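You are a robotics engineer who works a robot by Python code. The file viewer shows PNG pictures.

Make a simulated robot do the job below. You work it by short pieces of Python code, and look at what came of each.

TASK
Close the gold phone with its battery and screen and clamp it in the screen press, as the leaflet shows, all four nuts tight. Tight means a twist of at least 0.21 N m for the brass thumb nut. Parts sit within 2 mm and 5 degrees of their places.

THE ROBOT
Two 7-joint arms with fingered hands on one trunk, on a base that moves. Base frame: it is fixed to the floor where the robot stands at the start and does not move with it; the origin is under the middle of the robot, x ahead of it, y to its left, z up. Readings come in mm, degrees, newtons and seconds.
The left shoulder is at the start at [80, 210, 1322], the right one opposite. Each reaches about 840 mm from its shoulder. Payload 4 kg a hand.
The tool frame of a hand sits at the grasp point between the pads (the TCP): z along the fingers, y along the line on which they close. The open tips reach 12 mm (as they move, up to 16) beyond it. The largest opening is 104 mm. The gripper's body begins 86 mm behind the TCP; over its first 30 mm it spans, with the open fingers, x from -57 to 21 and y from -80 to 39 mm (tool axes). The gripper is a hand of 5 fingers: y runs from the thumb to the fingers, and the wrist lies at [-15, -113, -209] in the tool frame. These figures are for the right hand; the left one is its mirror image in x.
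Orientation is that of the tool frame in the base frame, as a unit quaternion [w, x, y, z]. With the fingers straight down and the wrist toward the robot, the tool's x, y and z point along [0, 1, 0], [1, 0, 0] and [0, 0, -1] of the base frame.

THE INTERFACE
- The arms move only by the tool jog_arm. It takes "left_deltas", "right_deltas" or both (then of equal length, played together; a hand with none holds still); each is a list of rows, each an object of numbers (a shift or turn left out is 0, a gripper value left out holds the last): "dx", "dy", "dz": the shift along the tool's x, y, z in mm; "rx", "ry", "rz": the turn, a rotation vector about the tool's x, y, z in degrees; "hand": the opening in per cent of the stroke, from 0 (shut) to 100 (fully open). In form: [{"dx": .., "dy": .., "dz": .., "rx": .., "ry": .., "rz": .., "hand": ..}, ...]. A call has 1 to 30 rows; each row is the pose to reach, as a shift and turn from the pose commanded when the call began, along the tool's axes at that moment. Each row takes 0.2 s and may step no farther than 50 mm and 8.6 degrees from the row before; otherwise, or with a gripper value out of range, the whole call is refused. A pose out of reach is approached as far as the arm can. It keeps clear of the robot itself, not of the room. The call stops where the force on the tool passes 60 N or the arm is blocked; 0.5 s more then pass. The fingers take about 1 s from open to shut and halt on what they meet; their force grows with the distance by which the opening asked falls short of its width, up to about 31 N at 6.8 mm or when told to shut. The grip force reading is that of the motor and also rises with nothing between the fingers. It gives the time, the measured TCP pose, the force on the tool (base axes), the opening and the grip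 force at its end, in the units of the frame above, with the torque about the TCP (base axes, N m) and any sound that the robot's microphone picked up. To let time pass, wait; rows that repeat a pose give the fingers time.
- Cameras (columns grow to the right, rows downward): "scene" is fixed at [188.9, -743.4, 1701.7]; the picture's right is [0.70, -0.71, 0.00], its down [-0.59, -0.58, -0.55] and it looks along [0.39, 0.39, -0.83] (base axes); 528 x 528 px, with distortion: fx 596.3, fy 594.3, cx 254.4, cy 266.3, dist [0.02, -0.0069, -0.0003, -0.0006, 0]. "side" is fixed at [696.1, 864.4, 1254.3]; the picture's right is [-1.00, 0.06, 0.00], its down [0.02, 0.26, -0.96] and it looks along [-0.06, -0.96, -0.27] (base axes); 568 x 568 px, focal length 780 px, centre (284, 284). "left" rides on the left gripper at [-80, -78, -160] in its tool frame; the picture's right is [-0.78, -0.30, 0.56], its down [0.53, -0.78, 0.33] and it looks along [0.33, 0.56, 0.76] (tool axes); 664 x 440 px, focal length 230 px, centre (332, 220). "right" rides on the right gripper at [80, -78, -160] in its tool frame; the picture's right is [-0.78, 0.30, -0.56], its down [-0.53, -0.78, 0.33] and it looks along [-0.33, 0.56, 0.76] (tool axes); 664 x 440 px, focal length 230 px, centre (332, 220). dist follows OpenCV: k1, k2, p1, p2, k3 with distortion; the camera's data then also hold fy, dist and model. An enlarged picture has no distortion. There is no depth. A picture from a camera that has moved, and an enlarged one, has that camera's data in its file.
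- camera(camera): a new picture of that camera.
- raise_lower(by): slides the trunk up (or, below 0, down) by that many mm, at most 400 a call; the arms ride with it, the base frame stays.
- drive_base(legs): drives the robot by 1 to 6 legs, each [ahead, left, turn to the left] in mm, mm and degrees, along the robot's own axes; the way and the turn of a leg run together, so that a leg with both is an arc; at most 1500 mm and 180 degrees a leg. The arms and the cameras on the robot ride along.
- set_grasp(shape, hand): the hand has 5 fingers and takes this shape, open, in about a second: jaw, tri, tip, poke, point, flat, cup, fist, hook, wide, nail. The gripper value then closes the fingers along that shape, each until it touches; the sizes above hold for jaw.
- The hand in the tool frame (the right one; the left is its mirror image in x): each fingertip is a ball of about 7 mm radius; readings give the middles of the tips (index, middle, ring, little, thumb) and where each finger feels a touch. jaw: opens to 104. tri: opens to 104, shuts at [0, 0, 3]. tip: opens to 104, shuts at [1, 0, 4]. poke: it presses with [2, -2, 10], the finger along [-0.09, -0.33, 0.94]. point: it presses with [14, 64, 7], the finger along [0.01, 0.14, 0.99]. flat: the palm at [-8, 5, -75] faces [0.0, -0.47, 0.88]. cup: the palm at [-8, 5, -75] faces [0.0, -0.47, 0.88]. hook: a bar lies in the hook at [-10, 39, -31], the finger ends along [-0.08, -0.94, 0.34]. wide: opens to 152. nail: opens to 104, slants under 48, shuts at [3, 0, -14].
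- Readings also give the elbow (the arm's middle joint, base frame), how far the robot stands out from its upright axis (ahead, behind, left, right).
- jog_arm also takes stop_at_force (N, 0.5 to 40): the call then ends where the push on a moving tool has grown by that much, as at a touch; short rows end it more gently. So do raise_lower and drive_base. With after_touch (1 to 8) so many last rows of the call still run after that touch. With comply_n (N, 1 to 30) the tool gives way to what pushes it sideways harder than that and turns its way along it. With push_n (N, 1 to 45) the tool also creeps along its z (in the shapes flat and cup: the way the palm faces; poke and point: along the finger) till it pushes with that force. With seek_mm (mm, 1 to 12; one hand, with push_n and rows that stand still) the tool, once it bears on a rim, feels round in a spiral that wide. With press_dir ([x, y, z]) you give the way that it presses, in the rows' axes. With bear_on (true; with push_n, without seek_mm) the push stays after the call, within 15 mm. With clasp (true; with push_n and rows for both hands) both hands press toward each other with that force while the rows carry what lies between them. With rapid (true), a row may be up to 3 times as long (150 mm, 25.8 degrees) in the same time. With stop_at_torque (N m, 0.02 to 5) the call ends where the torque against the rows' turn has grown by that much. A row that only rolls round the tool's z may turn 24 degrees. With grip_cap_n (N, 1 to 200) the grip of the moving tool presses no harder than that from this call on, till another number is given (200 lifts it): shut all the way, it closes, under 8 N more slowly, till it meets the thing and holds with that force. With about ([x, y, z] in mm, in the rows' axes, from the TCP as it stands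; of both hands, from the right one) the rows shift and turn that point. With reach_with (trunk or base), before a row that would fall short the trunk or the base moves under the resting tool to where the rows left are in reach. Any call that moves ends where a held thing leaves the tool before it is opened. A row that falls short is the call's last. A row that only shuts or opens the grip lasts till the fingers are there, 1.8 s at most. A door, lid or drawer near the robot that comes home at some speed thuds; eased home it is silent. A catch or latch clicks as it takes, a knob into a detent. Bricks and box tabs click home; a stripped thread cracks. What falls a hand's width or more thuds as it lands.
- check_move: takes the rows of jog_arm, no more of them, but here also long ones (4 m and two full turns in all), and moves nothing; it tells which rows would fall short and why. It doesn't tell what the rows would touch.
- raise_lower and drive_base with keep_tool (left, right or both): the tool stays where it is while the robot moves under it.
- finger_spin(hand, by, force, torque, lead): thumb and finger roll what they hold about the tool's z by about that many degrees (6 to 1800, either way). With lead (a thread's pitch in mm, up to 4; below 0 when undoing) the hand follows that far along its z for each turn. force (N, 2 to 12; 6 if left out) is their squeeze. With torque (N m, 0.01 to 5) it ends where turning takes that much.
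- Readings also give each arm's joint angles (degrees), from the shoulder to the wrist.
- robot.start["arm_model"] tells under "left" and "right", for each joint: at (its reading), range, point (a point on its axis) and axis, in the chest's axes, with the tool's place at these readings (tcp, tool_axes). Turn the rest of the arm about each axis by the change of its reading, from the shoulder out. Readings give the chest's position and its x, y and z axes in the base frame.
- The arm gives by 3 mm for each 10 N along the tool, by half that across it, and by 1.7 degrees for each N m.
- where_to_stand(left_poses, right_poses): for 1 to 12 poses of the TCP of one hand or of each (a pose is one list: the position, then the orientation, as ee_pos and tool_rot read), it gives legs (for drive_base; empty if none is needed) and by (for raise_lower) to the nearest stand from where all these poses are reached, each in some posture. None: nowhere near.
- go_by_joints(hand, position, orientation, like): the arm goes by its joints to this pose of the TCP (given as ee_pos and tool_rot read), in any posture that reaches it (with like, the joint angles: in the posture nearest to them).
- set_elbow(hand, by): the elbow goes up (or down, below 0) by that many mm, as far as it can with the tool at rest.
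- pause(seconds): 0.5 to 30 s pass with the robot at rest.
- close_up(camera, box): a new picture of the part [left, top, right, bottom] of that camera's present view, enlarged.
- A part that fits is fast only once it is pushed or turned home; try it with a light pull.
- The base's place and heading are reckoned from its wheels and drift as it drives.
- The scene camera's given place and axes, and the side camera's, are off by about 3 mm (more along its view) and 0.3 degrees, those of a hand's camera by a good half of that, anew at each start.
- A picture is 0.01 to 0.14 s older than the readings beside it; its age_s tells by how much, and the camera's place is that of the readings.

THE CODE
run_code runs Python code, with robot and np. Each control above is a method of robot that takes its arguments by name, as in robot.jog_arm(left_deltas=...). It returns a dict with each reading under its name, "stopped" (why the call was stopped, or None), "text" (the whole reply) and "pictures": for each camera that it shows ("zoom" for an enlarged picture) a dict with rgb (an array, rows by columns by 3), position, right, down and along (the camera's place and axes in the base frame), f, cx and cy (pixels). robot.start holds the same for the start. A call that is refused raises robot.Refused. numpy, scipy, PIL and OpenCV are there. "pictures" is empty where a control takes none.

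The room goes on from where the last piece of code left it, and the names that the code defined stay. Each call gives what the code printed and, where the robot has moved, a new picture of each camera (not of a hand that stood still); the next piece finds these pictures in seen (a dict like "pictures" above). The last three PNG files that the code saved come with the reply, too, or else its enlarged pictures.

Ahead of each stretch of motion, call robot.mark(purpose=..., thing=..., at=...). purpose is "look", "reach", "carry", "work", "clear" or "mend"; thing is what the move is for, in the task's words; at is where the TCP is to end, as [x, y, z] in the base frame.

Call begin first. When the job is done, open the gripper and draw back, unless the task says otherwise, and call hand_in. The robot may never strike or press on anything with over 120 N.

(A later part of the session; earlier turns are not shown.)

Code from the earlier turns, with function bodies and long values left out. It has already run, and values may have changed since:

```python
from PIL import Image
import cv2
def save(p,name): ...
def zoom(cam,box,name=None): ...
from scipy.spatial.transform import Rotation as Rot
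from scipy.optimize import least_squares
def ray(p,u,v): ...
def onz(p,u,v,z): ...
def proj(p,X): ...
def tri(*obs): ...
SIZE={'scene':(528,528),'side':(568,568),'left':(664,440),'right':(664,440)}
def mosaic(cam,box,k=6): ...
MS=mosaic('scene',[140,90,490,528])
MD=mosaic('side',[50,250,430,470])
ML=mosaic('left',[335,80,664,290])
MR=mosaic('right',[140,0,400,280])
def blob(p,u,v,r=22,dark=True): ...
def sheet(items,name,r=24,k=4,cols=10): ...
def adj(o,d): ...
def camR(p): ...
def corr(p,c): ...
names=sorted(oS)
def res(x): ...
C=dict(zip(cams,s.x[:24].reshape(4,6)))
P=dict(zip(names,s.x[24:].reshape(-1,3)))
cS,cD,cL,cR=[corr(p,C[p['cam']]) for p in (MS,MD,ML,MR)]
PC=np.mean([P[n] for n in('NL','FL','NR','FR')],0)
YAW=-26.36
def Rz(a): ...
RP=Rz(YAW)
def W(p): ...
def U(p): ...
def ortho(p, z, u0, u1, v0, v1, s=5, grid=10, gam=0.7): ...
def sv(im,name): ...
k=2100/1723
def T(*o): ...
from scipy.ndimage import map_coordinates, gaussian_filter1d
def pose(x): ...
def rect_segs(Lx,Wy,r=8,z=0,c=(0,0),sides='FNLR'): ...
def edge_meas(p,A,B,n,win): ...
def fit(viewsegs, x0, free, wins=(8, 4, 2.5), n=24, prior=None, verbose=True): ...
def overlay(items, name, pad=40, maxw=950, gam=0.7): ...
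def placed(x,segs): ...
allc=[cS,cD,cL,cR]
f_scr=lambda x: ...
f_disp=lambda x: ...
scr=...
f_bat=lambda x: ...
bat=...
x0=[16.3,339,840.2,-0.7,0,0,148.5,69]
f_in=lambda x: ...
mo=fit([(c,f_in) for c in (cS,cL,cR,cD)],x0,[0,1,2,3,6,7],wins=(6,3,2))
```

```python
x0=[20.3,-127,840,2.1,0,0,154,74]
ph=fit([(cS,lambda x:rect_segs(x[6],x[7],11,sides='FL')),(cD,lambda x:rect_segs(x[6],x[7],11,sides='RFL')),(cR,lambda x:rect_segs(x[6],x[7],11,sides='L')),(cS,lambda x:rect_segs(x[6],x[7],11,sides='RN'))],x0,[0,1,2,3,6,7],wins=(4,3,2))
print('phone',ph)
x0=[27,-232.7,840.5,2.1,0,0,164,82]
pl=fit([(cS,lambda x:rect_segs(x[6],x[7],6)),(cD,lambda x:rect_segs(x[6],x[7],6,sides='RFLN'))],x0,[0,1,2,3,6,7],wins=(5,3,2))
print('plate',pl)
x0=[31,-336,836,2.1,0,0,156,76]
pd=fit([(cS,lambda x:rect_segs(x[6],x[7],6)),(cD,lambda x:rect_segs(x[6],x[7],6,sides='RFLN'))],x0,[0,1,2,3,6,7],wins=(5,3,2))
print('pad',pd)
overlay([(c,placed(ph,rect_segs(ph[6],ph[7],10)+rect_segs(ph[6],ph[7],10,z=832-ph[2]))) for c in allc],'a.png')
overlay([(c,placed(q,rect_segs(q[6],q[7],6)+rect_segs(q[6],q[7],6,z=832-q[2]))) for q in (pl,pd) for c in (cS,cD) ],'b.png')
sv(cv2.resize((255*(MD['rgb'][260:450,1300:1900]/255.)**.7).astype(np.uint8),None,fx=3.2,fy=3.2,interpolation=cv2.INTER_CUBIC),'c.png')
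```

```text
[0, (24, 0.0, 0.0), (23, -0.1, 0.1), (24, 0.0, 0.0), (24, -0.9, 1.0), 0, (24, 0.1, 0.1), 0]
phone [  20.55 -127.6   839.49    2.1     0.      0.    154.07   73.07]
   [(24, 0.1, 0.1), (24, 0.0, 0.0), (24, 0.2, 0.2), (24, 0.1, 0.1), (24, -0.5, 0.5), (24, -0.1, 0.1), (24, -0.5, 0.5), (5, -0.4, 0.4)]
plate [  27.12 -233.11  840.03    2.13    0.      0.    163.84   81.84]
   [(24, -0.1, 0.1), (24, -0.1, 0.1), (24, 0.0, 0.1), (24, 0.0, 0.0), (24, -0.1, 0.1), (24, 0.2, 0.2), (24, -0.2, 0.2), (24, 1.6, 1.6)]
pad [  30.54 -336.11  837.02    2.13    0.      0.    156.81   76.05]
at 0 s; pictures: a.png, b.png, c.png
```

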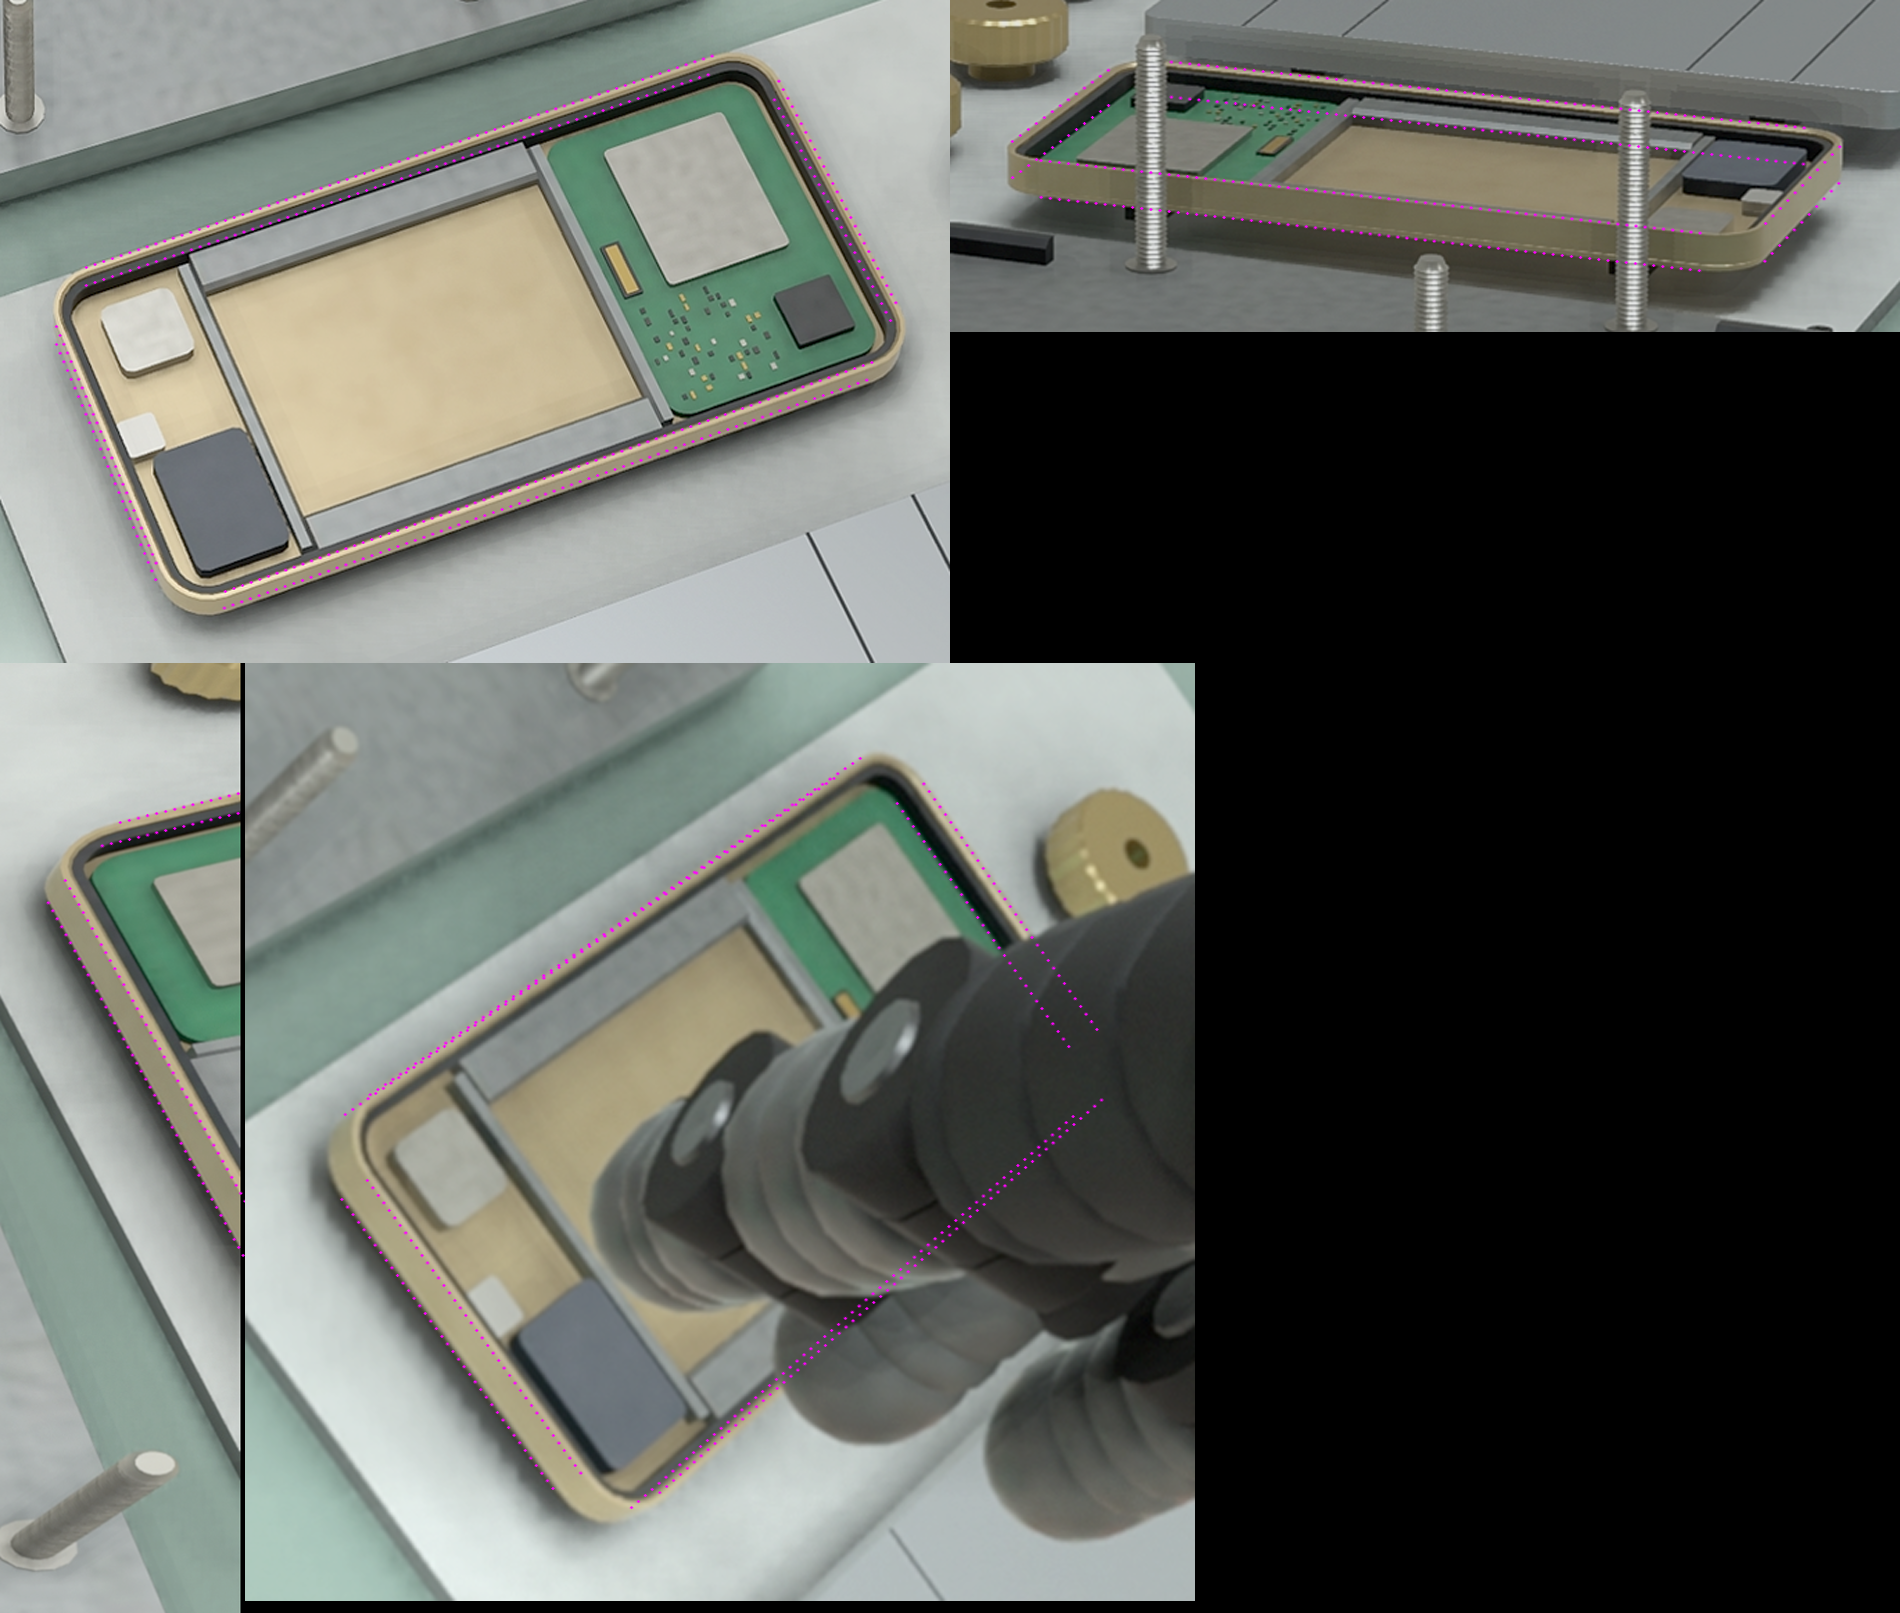

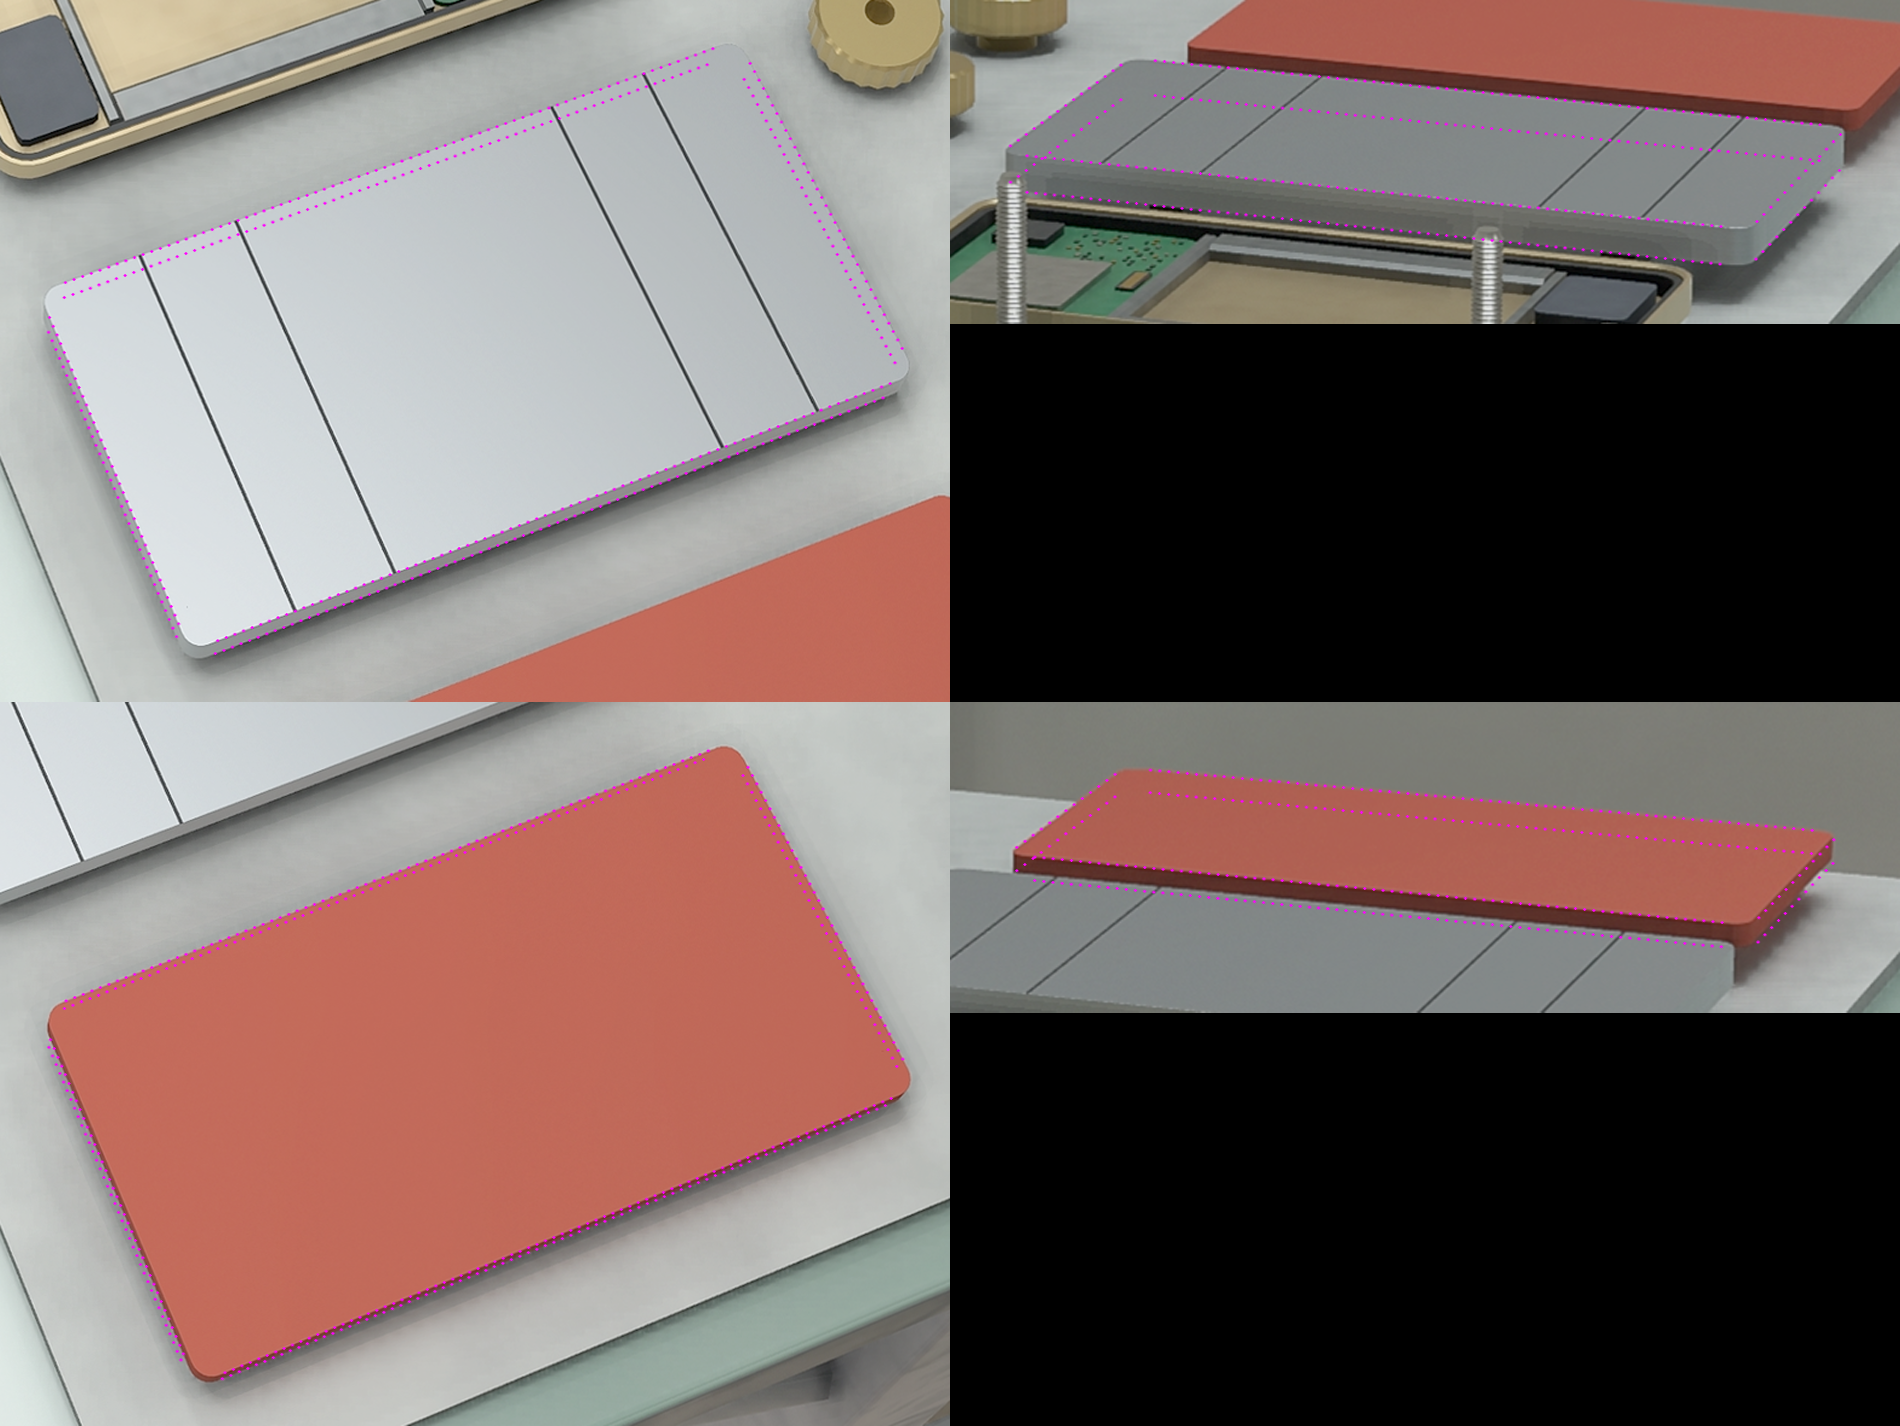

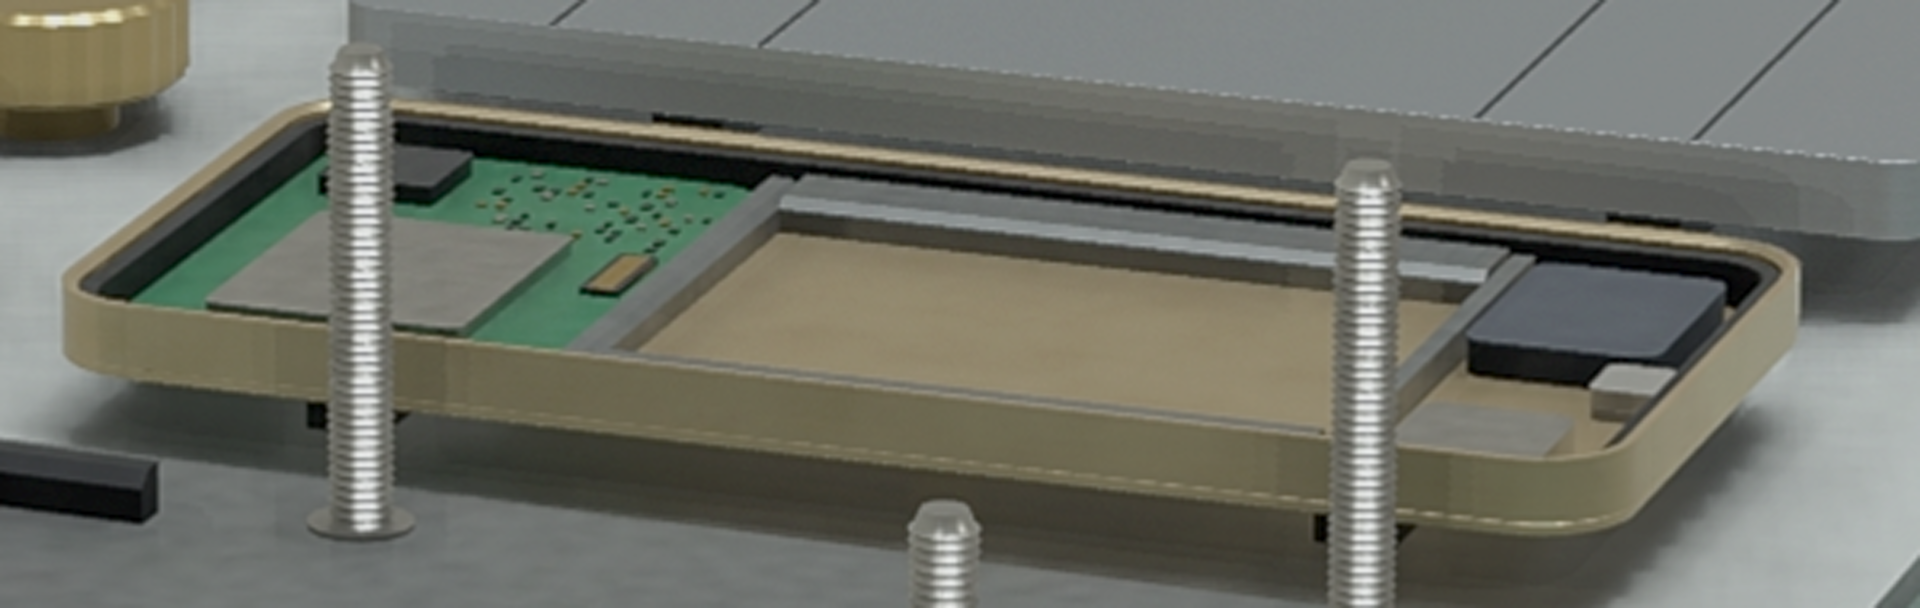

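```python
p0=robot.start['pictures']
d0,r0,s0,l0=[corr(p0[n],C[n]) for n in('side','right','scene','left')]
print('cups',T((d0,429,487),(r0,319,388)),T((d0,466,506),(r0,292,403)),T((d0,429,487),(r0,292,403)),T((d0,466,506),(r0,319,388)))
print('robot',U([0,0,0]),'scenecam',U(cS['position']),'sidecam',U(cD['position']))
print('leaflet bl',T((cS,783*k,178*k),(cD,175,850),(cL,253,466),(cR,874,238)),'br',T((cS,1311*k,945*k),(cD,910,345),(cR,1418,978)))
print('leaflet tr',T((s0,527,160),(d0,123,167),(r0,476,85)))
for zz in (0,400,820,950,1000,1050): print(zz,U(onz(d0,418,219,zz)))
a=zoom('side',[380,180,568,568],'b.png'); b=zoom('right',[180,300,480,440],'c.png')
sv(ortho(cS,839.5,-62,104,-172,-82,s=10,grid=5),'a.png')
```

```text
cups (array([ -80.65, -747.27,  169.22]), [0.09, 0.09]) (array([-193.54, -686.49,  170.77]), [3.02, 3.02]) (array([-153.02, -650.16,  226.15]), [52.28, 52.28]) (array([-130.05, -750.64,  147.78]), [53.33, 53.33])
robot [-694.02   60.16    0.  ] scenecam [-195.46 -523.64 1697.4 ] sidecam [-453.69 1144.69 1254.5 ]
leaflet bl (array([200.07, 326.22, 824.05]), [0.71, 0.62, 0.21, 0.25]) br (array([235.51, -91.57, 824.63]), [0.22, 0.18, 0.05])
leaflet tr (array([ 377.9 ,  -78.37, 1080.7 ]), [11.18, 6.17, 6.0])
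0 [ 1079.53 -5524.26     0.  ]
400 [  590.66 -3397.86   400.  ]
820 [   77.35 -1165.14   820.  ]
950 [ -81.53 -474.06  950.  ]
1000 [-142.64 -208.26 1000.  ]
1050 [-203.75   57.54 1050.  ]
at 0 s; pictures: b.png, c.png, a.png
```

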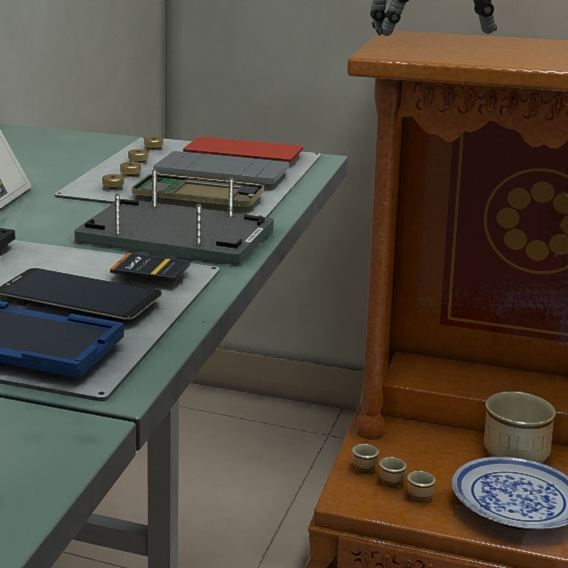

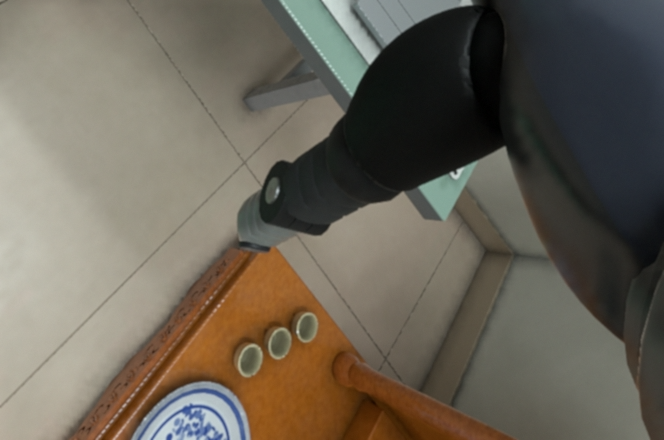

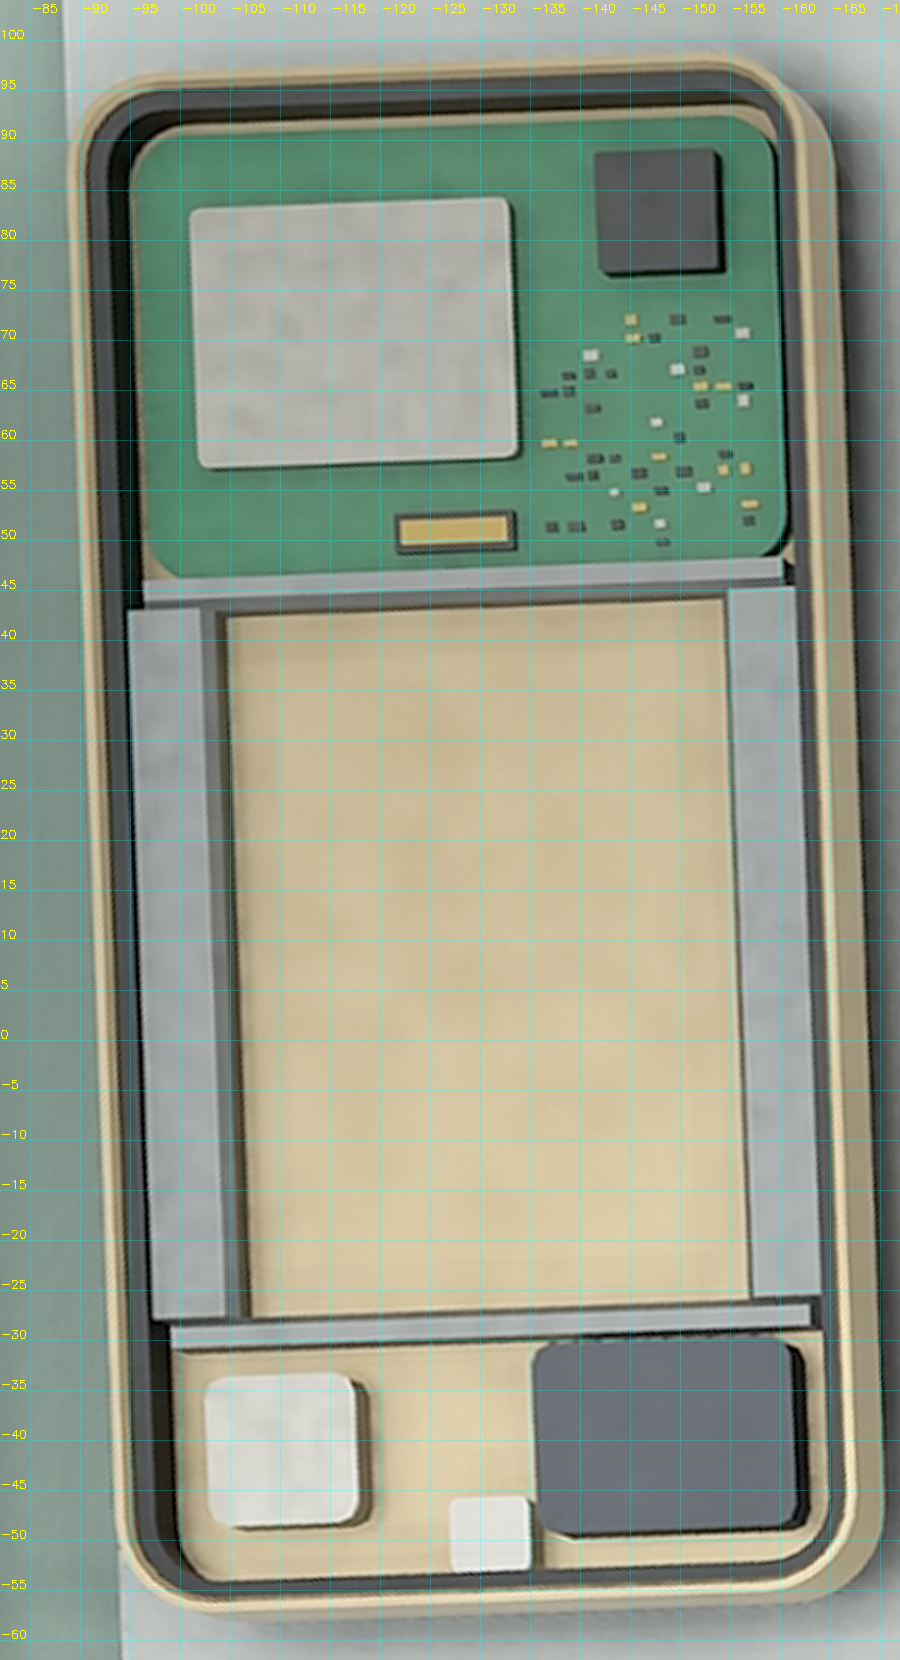

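```python
def Rtool(psi,tx=0,ty=0):
    # tool z down, tool y at angle psi in the press frame (press-frame rotation)
    y=np.array([np.cos(np.radians(psi)),np.sin(np.radians(psi)),0]); z=np.array([0,0,-1.]); x=np.cross(y,z)
    return np.stack([x,y,z],1)@Rot.from_rotvec(np.radians([tx,ty,0])).as_matrix()
def quat(R): q=Rot.from_matrix(R).as_quat(); return [q[3],q[0],q[1],q[2]]
def unq(q): return Rot.from_quat([q[1],q[2],q[3],q[0]]).as_matrix()
def PQ(p,psi): return [float(v) for v in list(W(p))+quat(RP@Rtool(psi))]
Lp=[([16,340,838],-90),([12,224,836],-93),([-27,138,838],-88),([0,0,840],-90),([0,0,920],-90),([147,322,840],2),([152,172,840],2),([48,0,870],0),([-48,0,870],0),([48,0,910],0)]
Rp=[([20,-128,838],92),([27,-233,838],92),([30,-336,838],92),([0,0,845],90),([0,0,920],90),([165,-329,835],30),([137,-130,835],30),([48,53,885],45),([-48,53,885],45),([48,-53,885],45),([-48,-53,885],45)]
r=robot.where_to_stand(left_poses=[PQ(*a) for a in Lp],right_poses=[PQ(*a) for a in Rp]); print(r['text'])
AM=robot.start['arm_model']
def fk(h,q):
    m=AM[h]; R=np.eye(3); t=np.zeros(3); pts=[]
    for i in range(7):
        a=np.array(m['axis'][i]); p=np.array(m['point'][i]); pts.append(R@p+t)
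        Ri=Rot.from_rotvec(a/np.linalg.norm(a)*np.radians(q[i]-m['at'][i])).as_matrix()
        t=R@(p-Ri@p)+t; R=R@Ri
    return R@np.array(m['tcp'])+t,R@np.array(m['tool_axes']).T,pts
def ik(h,p,Rt,q0,w=0.02):
    rg=np.array(AM[h]['range']); mid=rg.mean(1); half=(rg[:,1]-rg[:,0])/2
    def res(q):
        a,R,_=fk(h,q); return np.concatenate([a-p,Rot.from_matrix(R@Rt.T).as_rotvec()*200,((q-mid)/half)**3*1.0])
    s=least_squares(res,np.clip(q0,rg[:,0]+.1,rg[:,1]-.1),bounds=(rg[:,0],rg[:,1])); return s.x,np.linalg.norm(s.fun[:6])
for ub,vb,dz in ((-460,0,0),(-460,0,-80),(-430,10,-40)):
    print('stand',ub,vb,dz)
    ch=np.array([ub+5,vb,1320.6+dz])
    for h,pp in (('left',Lp),('right',Rp)):
        q0=np.array([10,40,0,70,0,-60,40]) if h=='left' else np.array([10,40,0,70,0,-60,-40])
        for p,psi in pp:
            q,e=ik(h,np.array(p)-ch,Rtool(psi),q0); print(h,p,psi,q.round(0),round(e,1),(fk(h,q)[2][3]+ch).round(0))
```

```text
legs: [[375.0, -225.0, 0.0]]
by: 0.0
stand -460 0 0
left [16, 340, 838] -90 [  54.   52.  -75.   41.   90.  -82. -111.] 0.0 [-254.  411. 1133.]
left [12, 224, 836] -93 [ 50.  46. -78.  56.  85. -76. -96.] 0.0 [-256.  388. 1110.]
left [-27, 138, 838] -88 [ 55.  35. -82.  74.  72. -71. -78.] 0.0 [-294.  362. 1074.]
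left [0, 0, 840] -90 [ 22.  37. -68.  64.  68. -63. -66.] 0.0 [-223.  295. 1076.]
left [0, 0, 920] -90 [ 28.  47. -76.  76.  74. -66. -53.] 0.0 [-194.  329. 1113.]
left [147, 322, 840] 2 [ 31.  31. -26.  57.  19. -49.  -9.] 0.0 [-264.  290. 1053.]
left [152, 172, 840] 2 [-25.  30.  36.  61. -14. -49.  -6.] 0.0 [-260.  145. 1052.]
left [48, 0, 870] 0 [-38.  18.   8.  78. -22. -64.  34.] 0.0 [-322.  164. 1029.]
left [-48, 0, 870] 0 [-31.   3. -12.  94. -25. -71.  46.] 0.0 [-377.  216. 1020.]
left [48, 0, 910] 0 [-43.  20.  15.  84. -23. -70.  29.] 0.0 [-320.  150. 1032.]
right [20, -128, 838] 92 [ 40.  42. -74.  60.  79. -70. -84.] 0.0 [-237. -349. 1096.]
right [27, -233, 838] 92 [ 48.  48. -75.  51.  86. -76. -98.] 0.0 [-244. -383. 1116.]
right [30, -336, 838] 92 [  48.   54.  -71.   34.   90.  -83. -114.] 0.0 [-233. -398. 1139.]
right [0, 0, 845] 90 [ 23.  37. -69.  65.  68. -63. -65.] 0.0 [-223. -296. 1079.]
right [0, 0, 920] 90 [ 28.  47. -77.  76.  74. -66. -53.] 0.0 [-195. -328. 1114.]
right [165, -329, 835] 30 [ 34.  46. -35.  33.  58. -52. -60.] 0.0 [-213. -333. 1103.]
right [137, -130, 835] 30 [ 23.  33. -45.  58.  36. -48. -21.] 0.0 [-243. -281. 1063.]
right [48, 53, 885] 45 [  9.  32. -55.  74.  27. -56.  -3.] 0.0 [-235. -247. 1060.]
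right [-48, 53, 885] 45 [  5.  10. -44.  93.  11. -63.  -6.] 0.0 [-341. -226. 1023.]
right [48, -53, 885] 45 [ 32.  26. -60.  82.  35. -60. -20.] 0.0 [-281. -289. 1048.]
right [-48, -53, 885] 45 [-21.  -1.   7. 101.  20. -68. -33.] 0.0 [-400. -215. 1021.]
stand -460 0 -80
left [16, 340, 838] -90 [  60.   61.  -82.   55.   98.  -84. -100.] 0.0 [-266.  448. 1091.]
left [12, 224, 836] -93 [ 55.  56. -84.  69.  93. -78. -85.] 0.0 [-253.  425. 1070.]
left [-27, 138, 838] -88 [ 57.  48. -88.  86.  81. -71. -65.] 0.0 [-272.  409. 1040.]
left [0, 0, 840] -90 [ 28.  47. -76.  76.  74. -66. -53.] 0.0 [-194.  329. 1033.]
left [0, 0, 920] -90 [ 29.  60. -79.  84.  83. -68. -43.] 0.0 [-162.  353. 1086.]
left [147, 322, 840] 2 [ 42.  37. -43.  70.  24. -61.   1.] 0.0 [-262.  334.  992.]
left [152, 172, 840] 2 [-36.  38.  53.  73. -21. -61. -15.] 0.0 [-245.   97.  996.]
left [48, 0, 870] 0 [-50.  24.  23.  88. -25. -76.  24.] 0.0 [-316.  128.  958.]
left [-48, 0, 870] 0 [-44.   9.   2. 105. -24. -85.  38.] 0.0 [-360.  193.  941.]
left [48, 0, 910] 0 [-57.  29.  34.  92. -29. -81.  17.] 0.0 [-315.   93.  971.]
right [20, -128, 838] 92 [ 44.  52. -81.  72.  87. -73. -73.] 0.0 [-224. -387. 1055.]
right [27, -233, 838] 92 [ 53.  57. -82.  65.  94. -79. -87.] 0.0 [-244. -420. 1075.]
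right [30, -336, 838] 92 [  56.   62.  -80.   50.   99.  -86. -103.] 0.0 [-247. -437. 1096.]
right [0, 0, 845] 90 [ 28.  48. -77.  77.  75. -66. -53.] 0.0 [-193. -329. 1037.]
right [0, 0, 920] 90 [ 29.  60. -79.  84.  83. -68. -44.] 0.0 [-163. -352. 1087.]
right [165, -329, 835] 30 [ 43.  51. -51.  49.  62. -59. -45.] 0.0 [-225. -374. 1042.]
right [137, -130, 835] 30 [ 32.  41. -59.  70.  40. -57.  -9.] 0.0 [-226. -323. 1009.]
right [48, 53, 885] 45 [ 16.  47. -71.  83.  38. -63.  12.] 0.0 [-177. -288. 1032.]
right [-48, 53, 885] 45 [ 25.  35. -79. 103.  24. -71.  19.] 0.0 [-233. -297.  993.]
right [48, -53, 885] 45 [ 38.  44. -76.  91.  45. -64.  -3.] 0.0 [-228. -351. 1023.]
right [-48, -53, 885] 45 [ 47.  13. -69. 111.  25. -80. -17.] 0.0 [-350. -266.  948.]
stand -430 10 -40
left [16, 340, 838] -90 [  65.   55.  -85.   59.   94.  -82. -101.] 0.0 [-264.  451. 1105.]
left [12, 224, 836] -93 [ 60.  49. -87.  72.  87. -76. -87.] 0.0 [-252.  425. 1081.]
left [-27, 138, 838] -88 [ 63.  39. -92.  87.  73. -70. -68.] 0.0 [-278.  400. 1049.]
left [0, 0, 840] -90 [ 29.  38. -76.  77.  66. -65. -55.] 0.0 [-199.  324. 1041.]
left [0, 0, 920] -90 [ 31.  51. -81.  87.  75. -66. -42.] 0.0 [-158.  356. 1091.]
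left [147, 322, 840] 2 [ 35.  25. -28.  73.  16. -59.  -7.] 0.0 [-261.  294. 1002.]
left [152, 172, 840] 2 [-32.  25.  39.  75. -13. -58.  -4.] 0.0 [-257.  150. 1003.]
left [48, 0, 870] 0 [-43.  16.   9.  88. -23. -73.  35.] 0.0 [-303.  175.  987.]
left [-48, 0, 870] 0 [-34.   3. -14. 103. -27. -80.  47.] 0.0 [-349.  228.  980.]
left [48, 0, 910] 0 [-49.  19.  16.  93. -25. -79.  30.] 0.0 [-298.  156.  991.]
right [20, -128, 838] 92 [ 51.  45. -83.  74.  81. -72. -76.] 0.0 [-230. -374. 1067.]
right [27, -233, 838] 92 [ 59.  51. -84.  66.  90. -77. -91.] 0.0 [-245. -407. 1090.]
right [30, -336, 838] 92 [  61.   56.  -82.   51.   95.  -84. -107.] 0.0 [-243. -425. 1114.]
right [0, 0, 845] 90 [ 34.  39. -78.  79.  68. -66. -56.] 0.0 [-206. -317. 1044.]
right [0, 0, 920] 90 [ 35.  51. -83.  88.  77. -67. -45.] 0.0 [-168. -349. 1093.]
right [165, -329, 835] 30 [ 46.  43. -47.  51.  58. -59. -50.] 0.0 [-222. -350. 1054.]
right [137, -130, 835] 30 [ 34.  30. -53.  73.  34. -56. -17.] 0.0 [-239. -290. 1016.]
right [48, 53, 885] 45 [ 18.  33. -65.  87.  27. -63.   4.] 0.0 [-207. -264. 1024.]
right [-48, 53, 885] 45 [  5.   6. -43. 104.   8. -71.  -6.] 0.0 [-334. -214.  981.]
right [48, -53, 885] 45 [ 42.  27. -69.  94.  35. -67. -15.] 0.0 [-265. -299. 1010.]
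right [-48, -53, 885] 45 [-34.  -5.  19. 112.  20. -75. -29.] 0.0 [-387. -218.  984.]
at 0 s; pictures: scene, side
```

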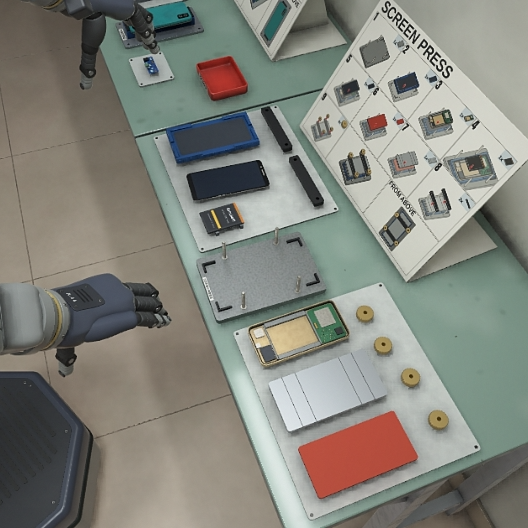

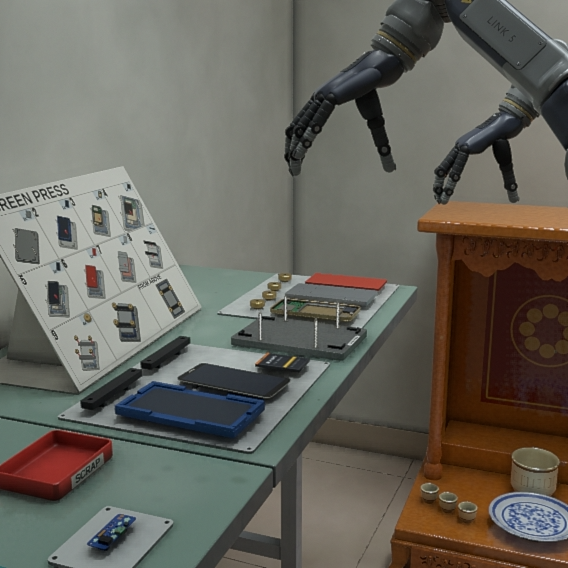

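```python
print(tri((s0,93,437),(r0,117,350)),tri((s0,93,437),(r0,107,288)),tri((s0,39,374),(r0,107,288)),tri((s0,39,374),(r0,18,255)))
print('leg',T((cR,345,1000),(d0,292,600))[0],U(onz(cR,345,1000,0)),U(onz(cR,400,1062,0)),U(onz(r0,205,175,0)))
a=zoom('scene',[0,360,168,528],'a.png')
```

```text
(array([ 192.85, -290.9 ,  636.62]), [37.39, 37.39]) (array([ 245.81, -110.38,  158.57]), [1.26, 1.26]) (array([ 226.7 , -233.71,  806.08]), [5.31, 5.31]) (array([241.13,  78.81, 261.38]), [0.97, 0.97])
leg [-74.62 214.98 488.56] [114.34 440.72  -0.  ] [122.23 372.9    0.  ] [122.06 384.94   0.  ]
at 0 s; pictures: a.png
```

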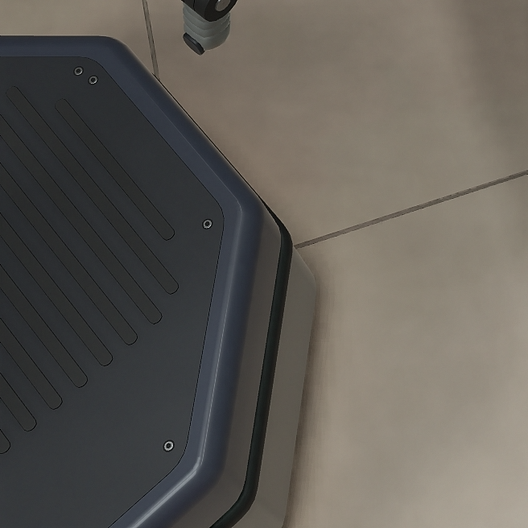

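```python
ST=robot.start
LOG=[]
def upd(r,show=True):
    global ST
    ST=r; LOG.append({k:v for k,v in r.items() if k!='pictures'})
    return r
tg=W([-430,5,0])[:2]-np.array([-0.7,-3.1]); th=np.radians(YAW)
V=np.array([[np.sin(th),-(1-np.cos(th))],[1-np.cos(th),np.sin(th)]])/th
leg=np.linalg.solve(V,tg); print(leg)
robot.mark(purpose='reach',thing='screen press',at=[float(v) for v in W([135,-95,1142])])
r=upd(robot.drive_base(legs=[[float(leg[0]),float(leg[1]),YAW]])); print(r['text'])
```

```text
[ 246.63 -111.71]
time_s: 2.6
left_ee_pos: [675.3, -510.4, 1140.9]
left_tool_rot: [-0.001, 0.85, 0.527, 0.0]
left_force: [-0.4, 0.2, 0.3]
left_wrist_torque: [0.0, 0.0, 0.04]
left_finger_gap: 103.5
left_grasp_force: 0.0
left_shape: jaw
left_fingertips: [[-5.5, 58.1, 3.4], [11.3, 58.1, 4.2], [27.8, 60.7, -0.5], [43.4, 57.3, -19.6], [-0.7, -59.1, 1.9]]
left_joint angles: [-27.8, 61.3, -19.7, 68.2, -6.6, -99.3, 39.3]
left_elbow: [532.8, -215.9, 1165.7]
right_ee_pos: [308.5, -650.3, 1052.8]
right_tool_rot: [-0.002, 0.85, 0.526, 0.001]
right_force: [0.3, 0.2, 0.4]
right_wrist_torque: [0.0, -0.01, -0.02]
right_finger_gap: 103.5
right_grasp_force: 0.1
right_shape: jaw
right_fingertips: [[5.2, 57.9, 3.1], [-10.7, 58.0, 4.0], [-27.8, 59.1, -0.4], [-43.8, 57.0, -19.2], [-0.2, -59.4, 1.9]]
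right_joint angles: [63.4, 11.3, -1.6, 127.8, 36.0, -114.6, -39.2]
right_elbow: [192.2, -426.2, 1020.6]
trunk travel left (down, up): [-697.0, 143.0]
robot x, y, heading: [216.8, -164.2, -26.5]
stands out: [642.0, 270.0, 295.0, 456.0]
chest position: [217.4, -169.0, 1322.7]
chest axes: [[0.8954, -0.4452, -0.0025], [0.4452, 0.8954, 0.0015], [0.0016, -0.0024, 1.0]]
at 3 s; pictures: scene, right, left, side
```

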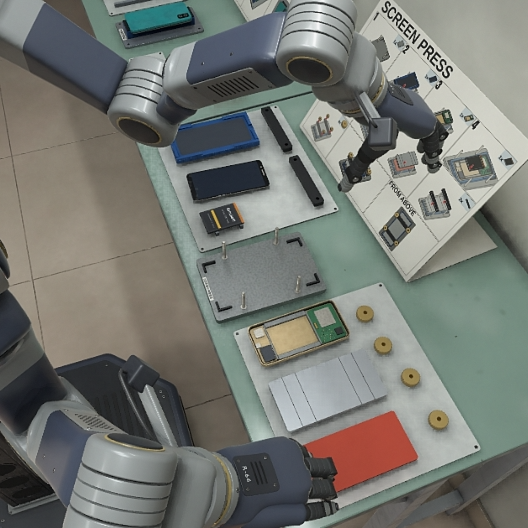

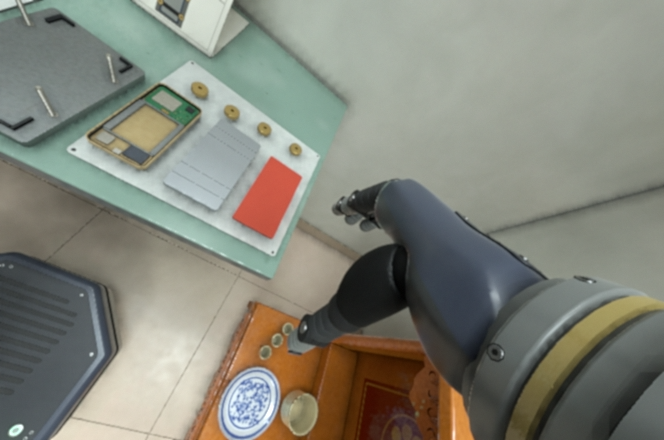

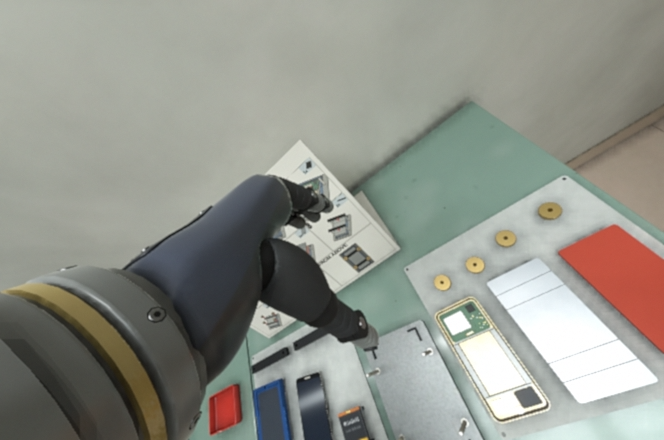

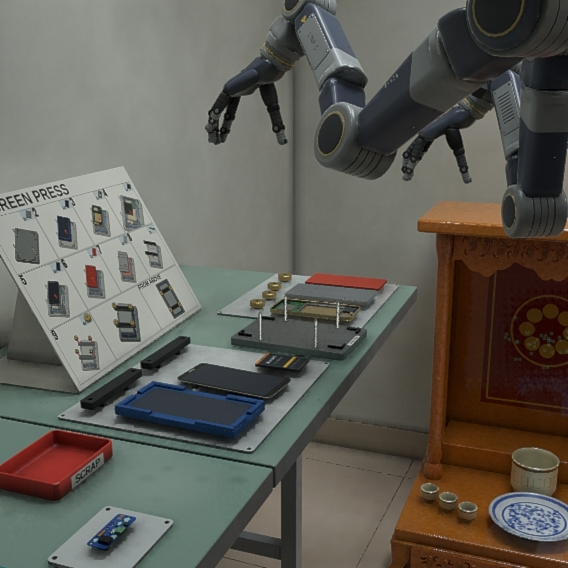

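```python
LM={n:P[n].copy() for n in names}
def raw(cam):
    p=robot.camera(camera=cam)['pictures'][cam]; p['cam']=cam; return p
def zoom_at(cam,u,v,k=6):
    Wd,H=SIZE[cam]; w,h=int(np.ceil(Wd/k)),int(np.ceil(H/k))
    x0=int(np.clip(round(u-w/2),0,Wd-w)); y0=int(np.clip(round(v-h/2),0,H-h))
    p=zoom(cam,[x0,y0,x0+w,y0+h]); p['cam']=cam; return p
G=np.zeros(6)   # reported frame -> map: rotation about the press centre, then shift
GC=W([0,0,850])
def gRt(g): R=Rot.from_rotvec(np.radians(g[3:])).as_matrix(); return R,GC+g[:3]-R@GC
def applyG(p,g):
    R,t=gRt(g); q=dict(p); q['position']=R@p['position']+t
    for a in('right','down','along'): q[a]=R@p[a]
    return q
def withpose(p,src):
    q=dict(p)
    for a in('position','right','down','along'): q[a]=src[a]
    return q
def est(p): return applyG(corr(p,C[p['cam']]),G) if p['cam'] in('left','right') else corr(p,C[p['cam']])
def ellipse_fit(z,X,rad,start):
    # centre of a level disc of known radius by edge search round it
    g=(255*(z['rgb']/255.)**0.7).astype(np.float32); a=np.linspace(0,2*np.pi,48,endpoint=False)
    ring=proj(z,X+rad*np.stack([np.cos(a),np.sin(a),0*a],1))-proj(z,X)
    tn=np.roll(ring,-1,0)-np.roll(ring,1,0); nr=np.stack([tn[:,1],-tn[:,0]],1); nr/=np.linalg.norm(nr,axis=1)[:,None]
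    nr*=np.sign((nr*ring).sum(1))[:,None]
    gs=cv2.GaussianBlur(g,(0,0),1.0)
    def samp(pts): return cv2.remap(gs,(pts[...,0]-.5).astype(np.float32),(pts[...,1]-.5).astype(np.float32),cv2.INTER_LINEAR,borderMode=cv2.BORDER_REPLICATE).mean(-1)
    return ring,nr,samp
def find_disc(z,X,rad,R=40,sign=1):
    ring,nr,samp=ellipse_fit(z,X,rad,None); c=proj(z,X)
    def score(offs):
        pts=c+offs[:,None,:]+ring[None]
        d=sign*(samp(pts+1.5*nr)-samp(pts-1.5*nr)); return (np.sign(d)*np.sqrt(np.abs(d))).mean(1)
    xs=np.arange(-R,R+.1,1.0); offs=np.stack(np.meshgrid(xs,xs),-1).reshape(-1,2); sc=score(offs); b=offs[np.argmax(sc)]
    c2=c+b
    for it in range(2):
        ss=np.arange(-4,4.01,.25); pr=samp(c2+ring[:,None,:]+ss[None,:,None]*nr[:,None,:]); gr=sign*np.gradient(gaussian_filter1d(pr,2,axis=1),axis=1)
        j=gr.argmax(1); w=np.sqrt(gr.max(1).clip(0)); off=ss[j]
        A=np.c_[nr,np.ones(len(nr))]
        s=least_squares(lambda y:(A@y-off)*w/max(w.mean(),1e-6),np.zeros(3),loss='cauchy',f_scale=.5); c2=c2+s.x[:2]
    return c2,sc.max(),s.x[2]
RAD=lambda n: (2.5,1) if n[0]=='T' else (3.3,1) if n[0]=='B' else (3.2,1) if n[1].isdigit() else (2.05,-1)
def observe(cam,which=None,R=40,name='a.png',guess=None,minsc=2.0):
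    p=raw(cam); e=guess or est(p); e=withpose(p,e); obs={}; items=[]; zs=[]
    for n in (which or LM):
        X=LM[n]
        if (X-e['position'])@e['along']<60: continue
        u,v=proj(e,X)
        if not(5<u<SIZE[cam][0]-5 and 5<v<SIZE[cam][1]-5): continue
        z=None
        for zz in zs:
            a,b=proj(zz,X)
            if 60<a<zz['rgb'].shape[1]-60 and 60<b<zz['rgb'].shape[0]-60: z=zz
        if z is None: z=withpose(zoom_at(cam,u,v),e); zs.append(z)
        c,sc,dr=find_disc(z,X,RAD(n)[0],R,RAD(n)[1])
        ok=sc>minsc and abs(dr)<2.5
        items.append((z,'%s %.1f%s'%(n,sc,'' if ok else ' X'),*c))
        if ok: obs[n]=((c[0]-z['cx'])/z['f'],(c[1]-z['cy'])/z['f'])
    if name and items: sheet(items,name,r=36,k=2,cols=10)
    return p,obs
def pnp(p,obs,e=None,loose=True):
    e=e or est(p); X=np.array([LM[n] for n in obs]); y=np.array(list(obs.values()))
    def res(c):
        q=corr(e,c); q.update(f=1,cx=0,cy=0); q.pop('fy',None); return np.concatenate([((proj(q,X)-y)*1380/0.5).ravel(),c/np.array([10,10,10,2,2,2])])
    s=least_squares(res,np.zeros(6),loss='cauchy',f_scale=1.5)
    rr=np.linalg.norm(s.fun[:-6].reshape(-1,2),axis=1)*.5
    sd=np.sqrt(np.diag(np.linalg.inv(s.jac.T@s.jac)))
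    print('pnp',p['cam'],s.x,'sd',sd,{n:round(float(a),1) for n,a in zip(obs,rr)})
    return corr(e,s.x),{n:obs[n] for n,a in zip(obs,rr) if a<2}
pL,obL=observe('left',name='a.png'); eL,obL=pnp(pL,obL)
pR,obR=observe('right',name='b.png'); eR,obR=pnp(pR,obR)
sv(np.array(Image.open('a.png')),'a.png')
```

```text
pnp left [ 1.88  3.76 -3.95 -0.03 -0.01  0.08] sd [0.39 0.7  0.31 0.08 0.06 0.03] {'B1a': 0.0, 'B1b': 0.1, 'B2a': 0.2, 'B2b': 61.4, 'FL': 0.3, 'FR': 0.3, 'N1': 0.2, 'N2': 0.2, 'N3': 0.1, 'N4': 0.1, 'TL_fl': 0.0, 'TL_fr': 46.3, 'TR_fl': 0.2, 'TR_fr': 0.1}
pnp right [-2.9   4.15 -3.15 -0.15  0.   -0.1 ] sd [0.44 0.38 0.27 0.04 0.06 0.03] {'FR': 0.2, 'N1': 0.1, 'N2': 0.3, 'N3': 0.1, 'N4': 0.0, 'NR': 0.2, 'TR_fl': 0.2, 'TR_fr': 0.1, 'TR_nl': 0.3, 'TR_nr': 0.2}
at 3 s; pictures: b.png, a.png
```

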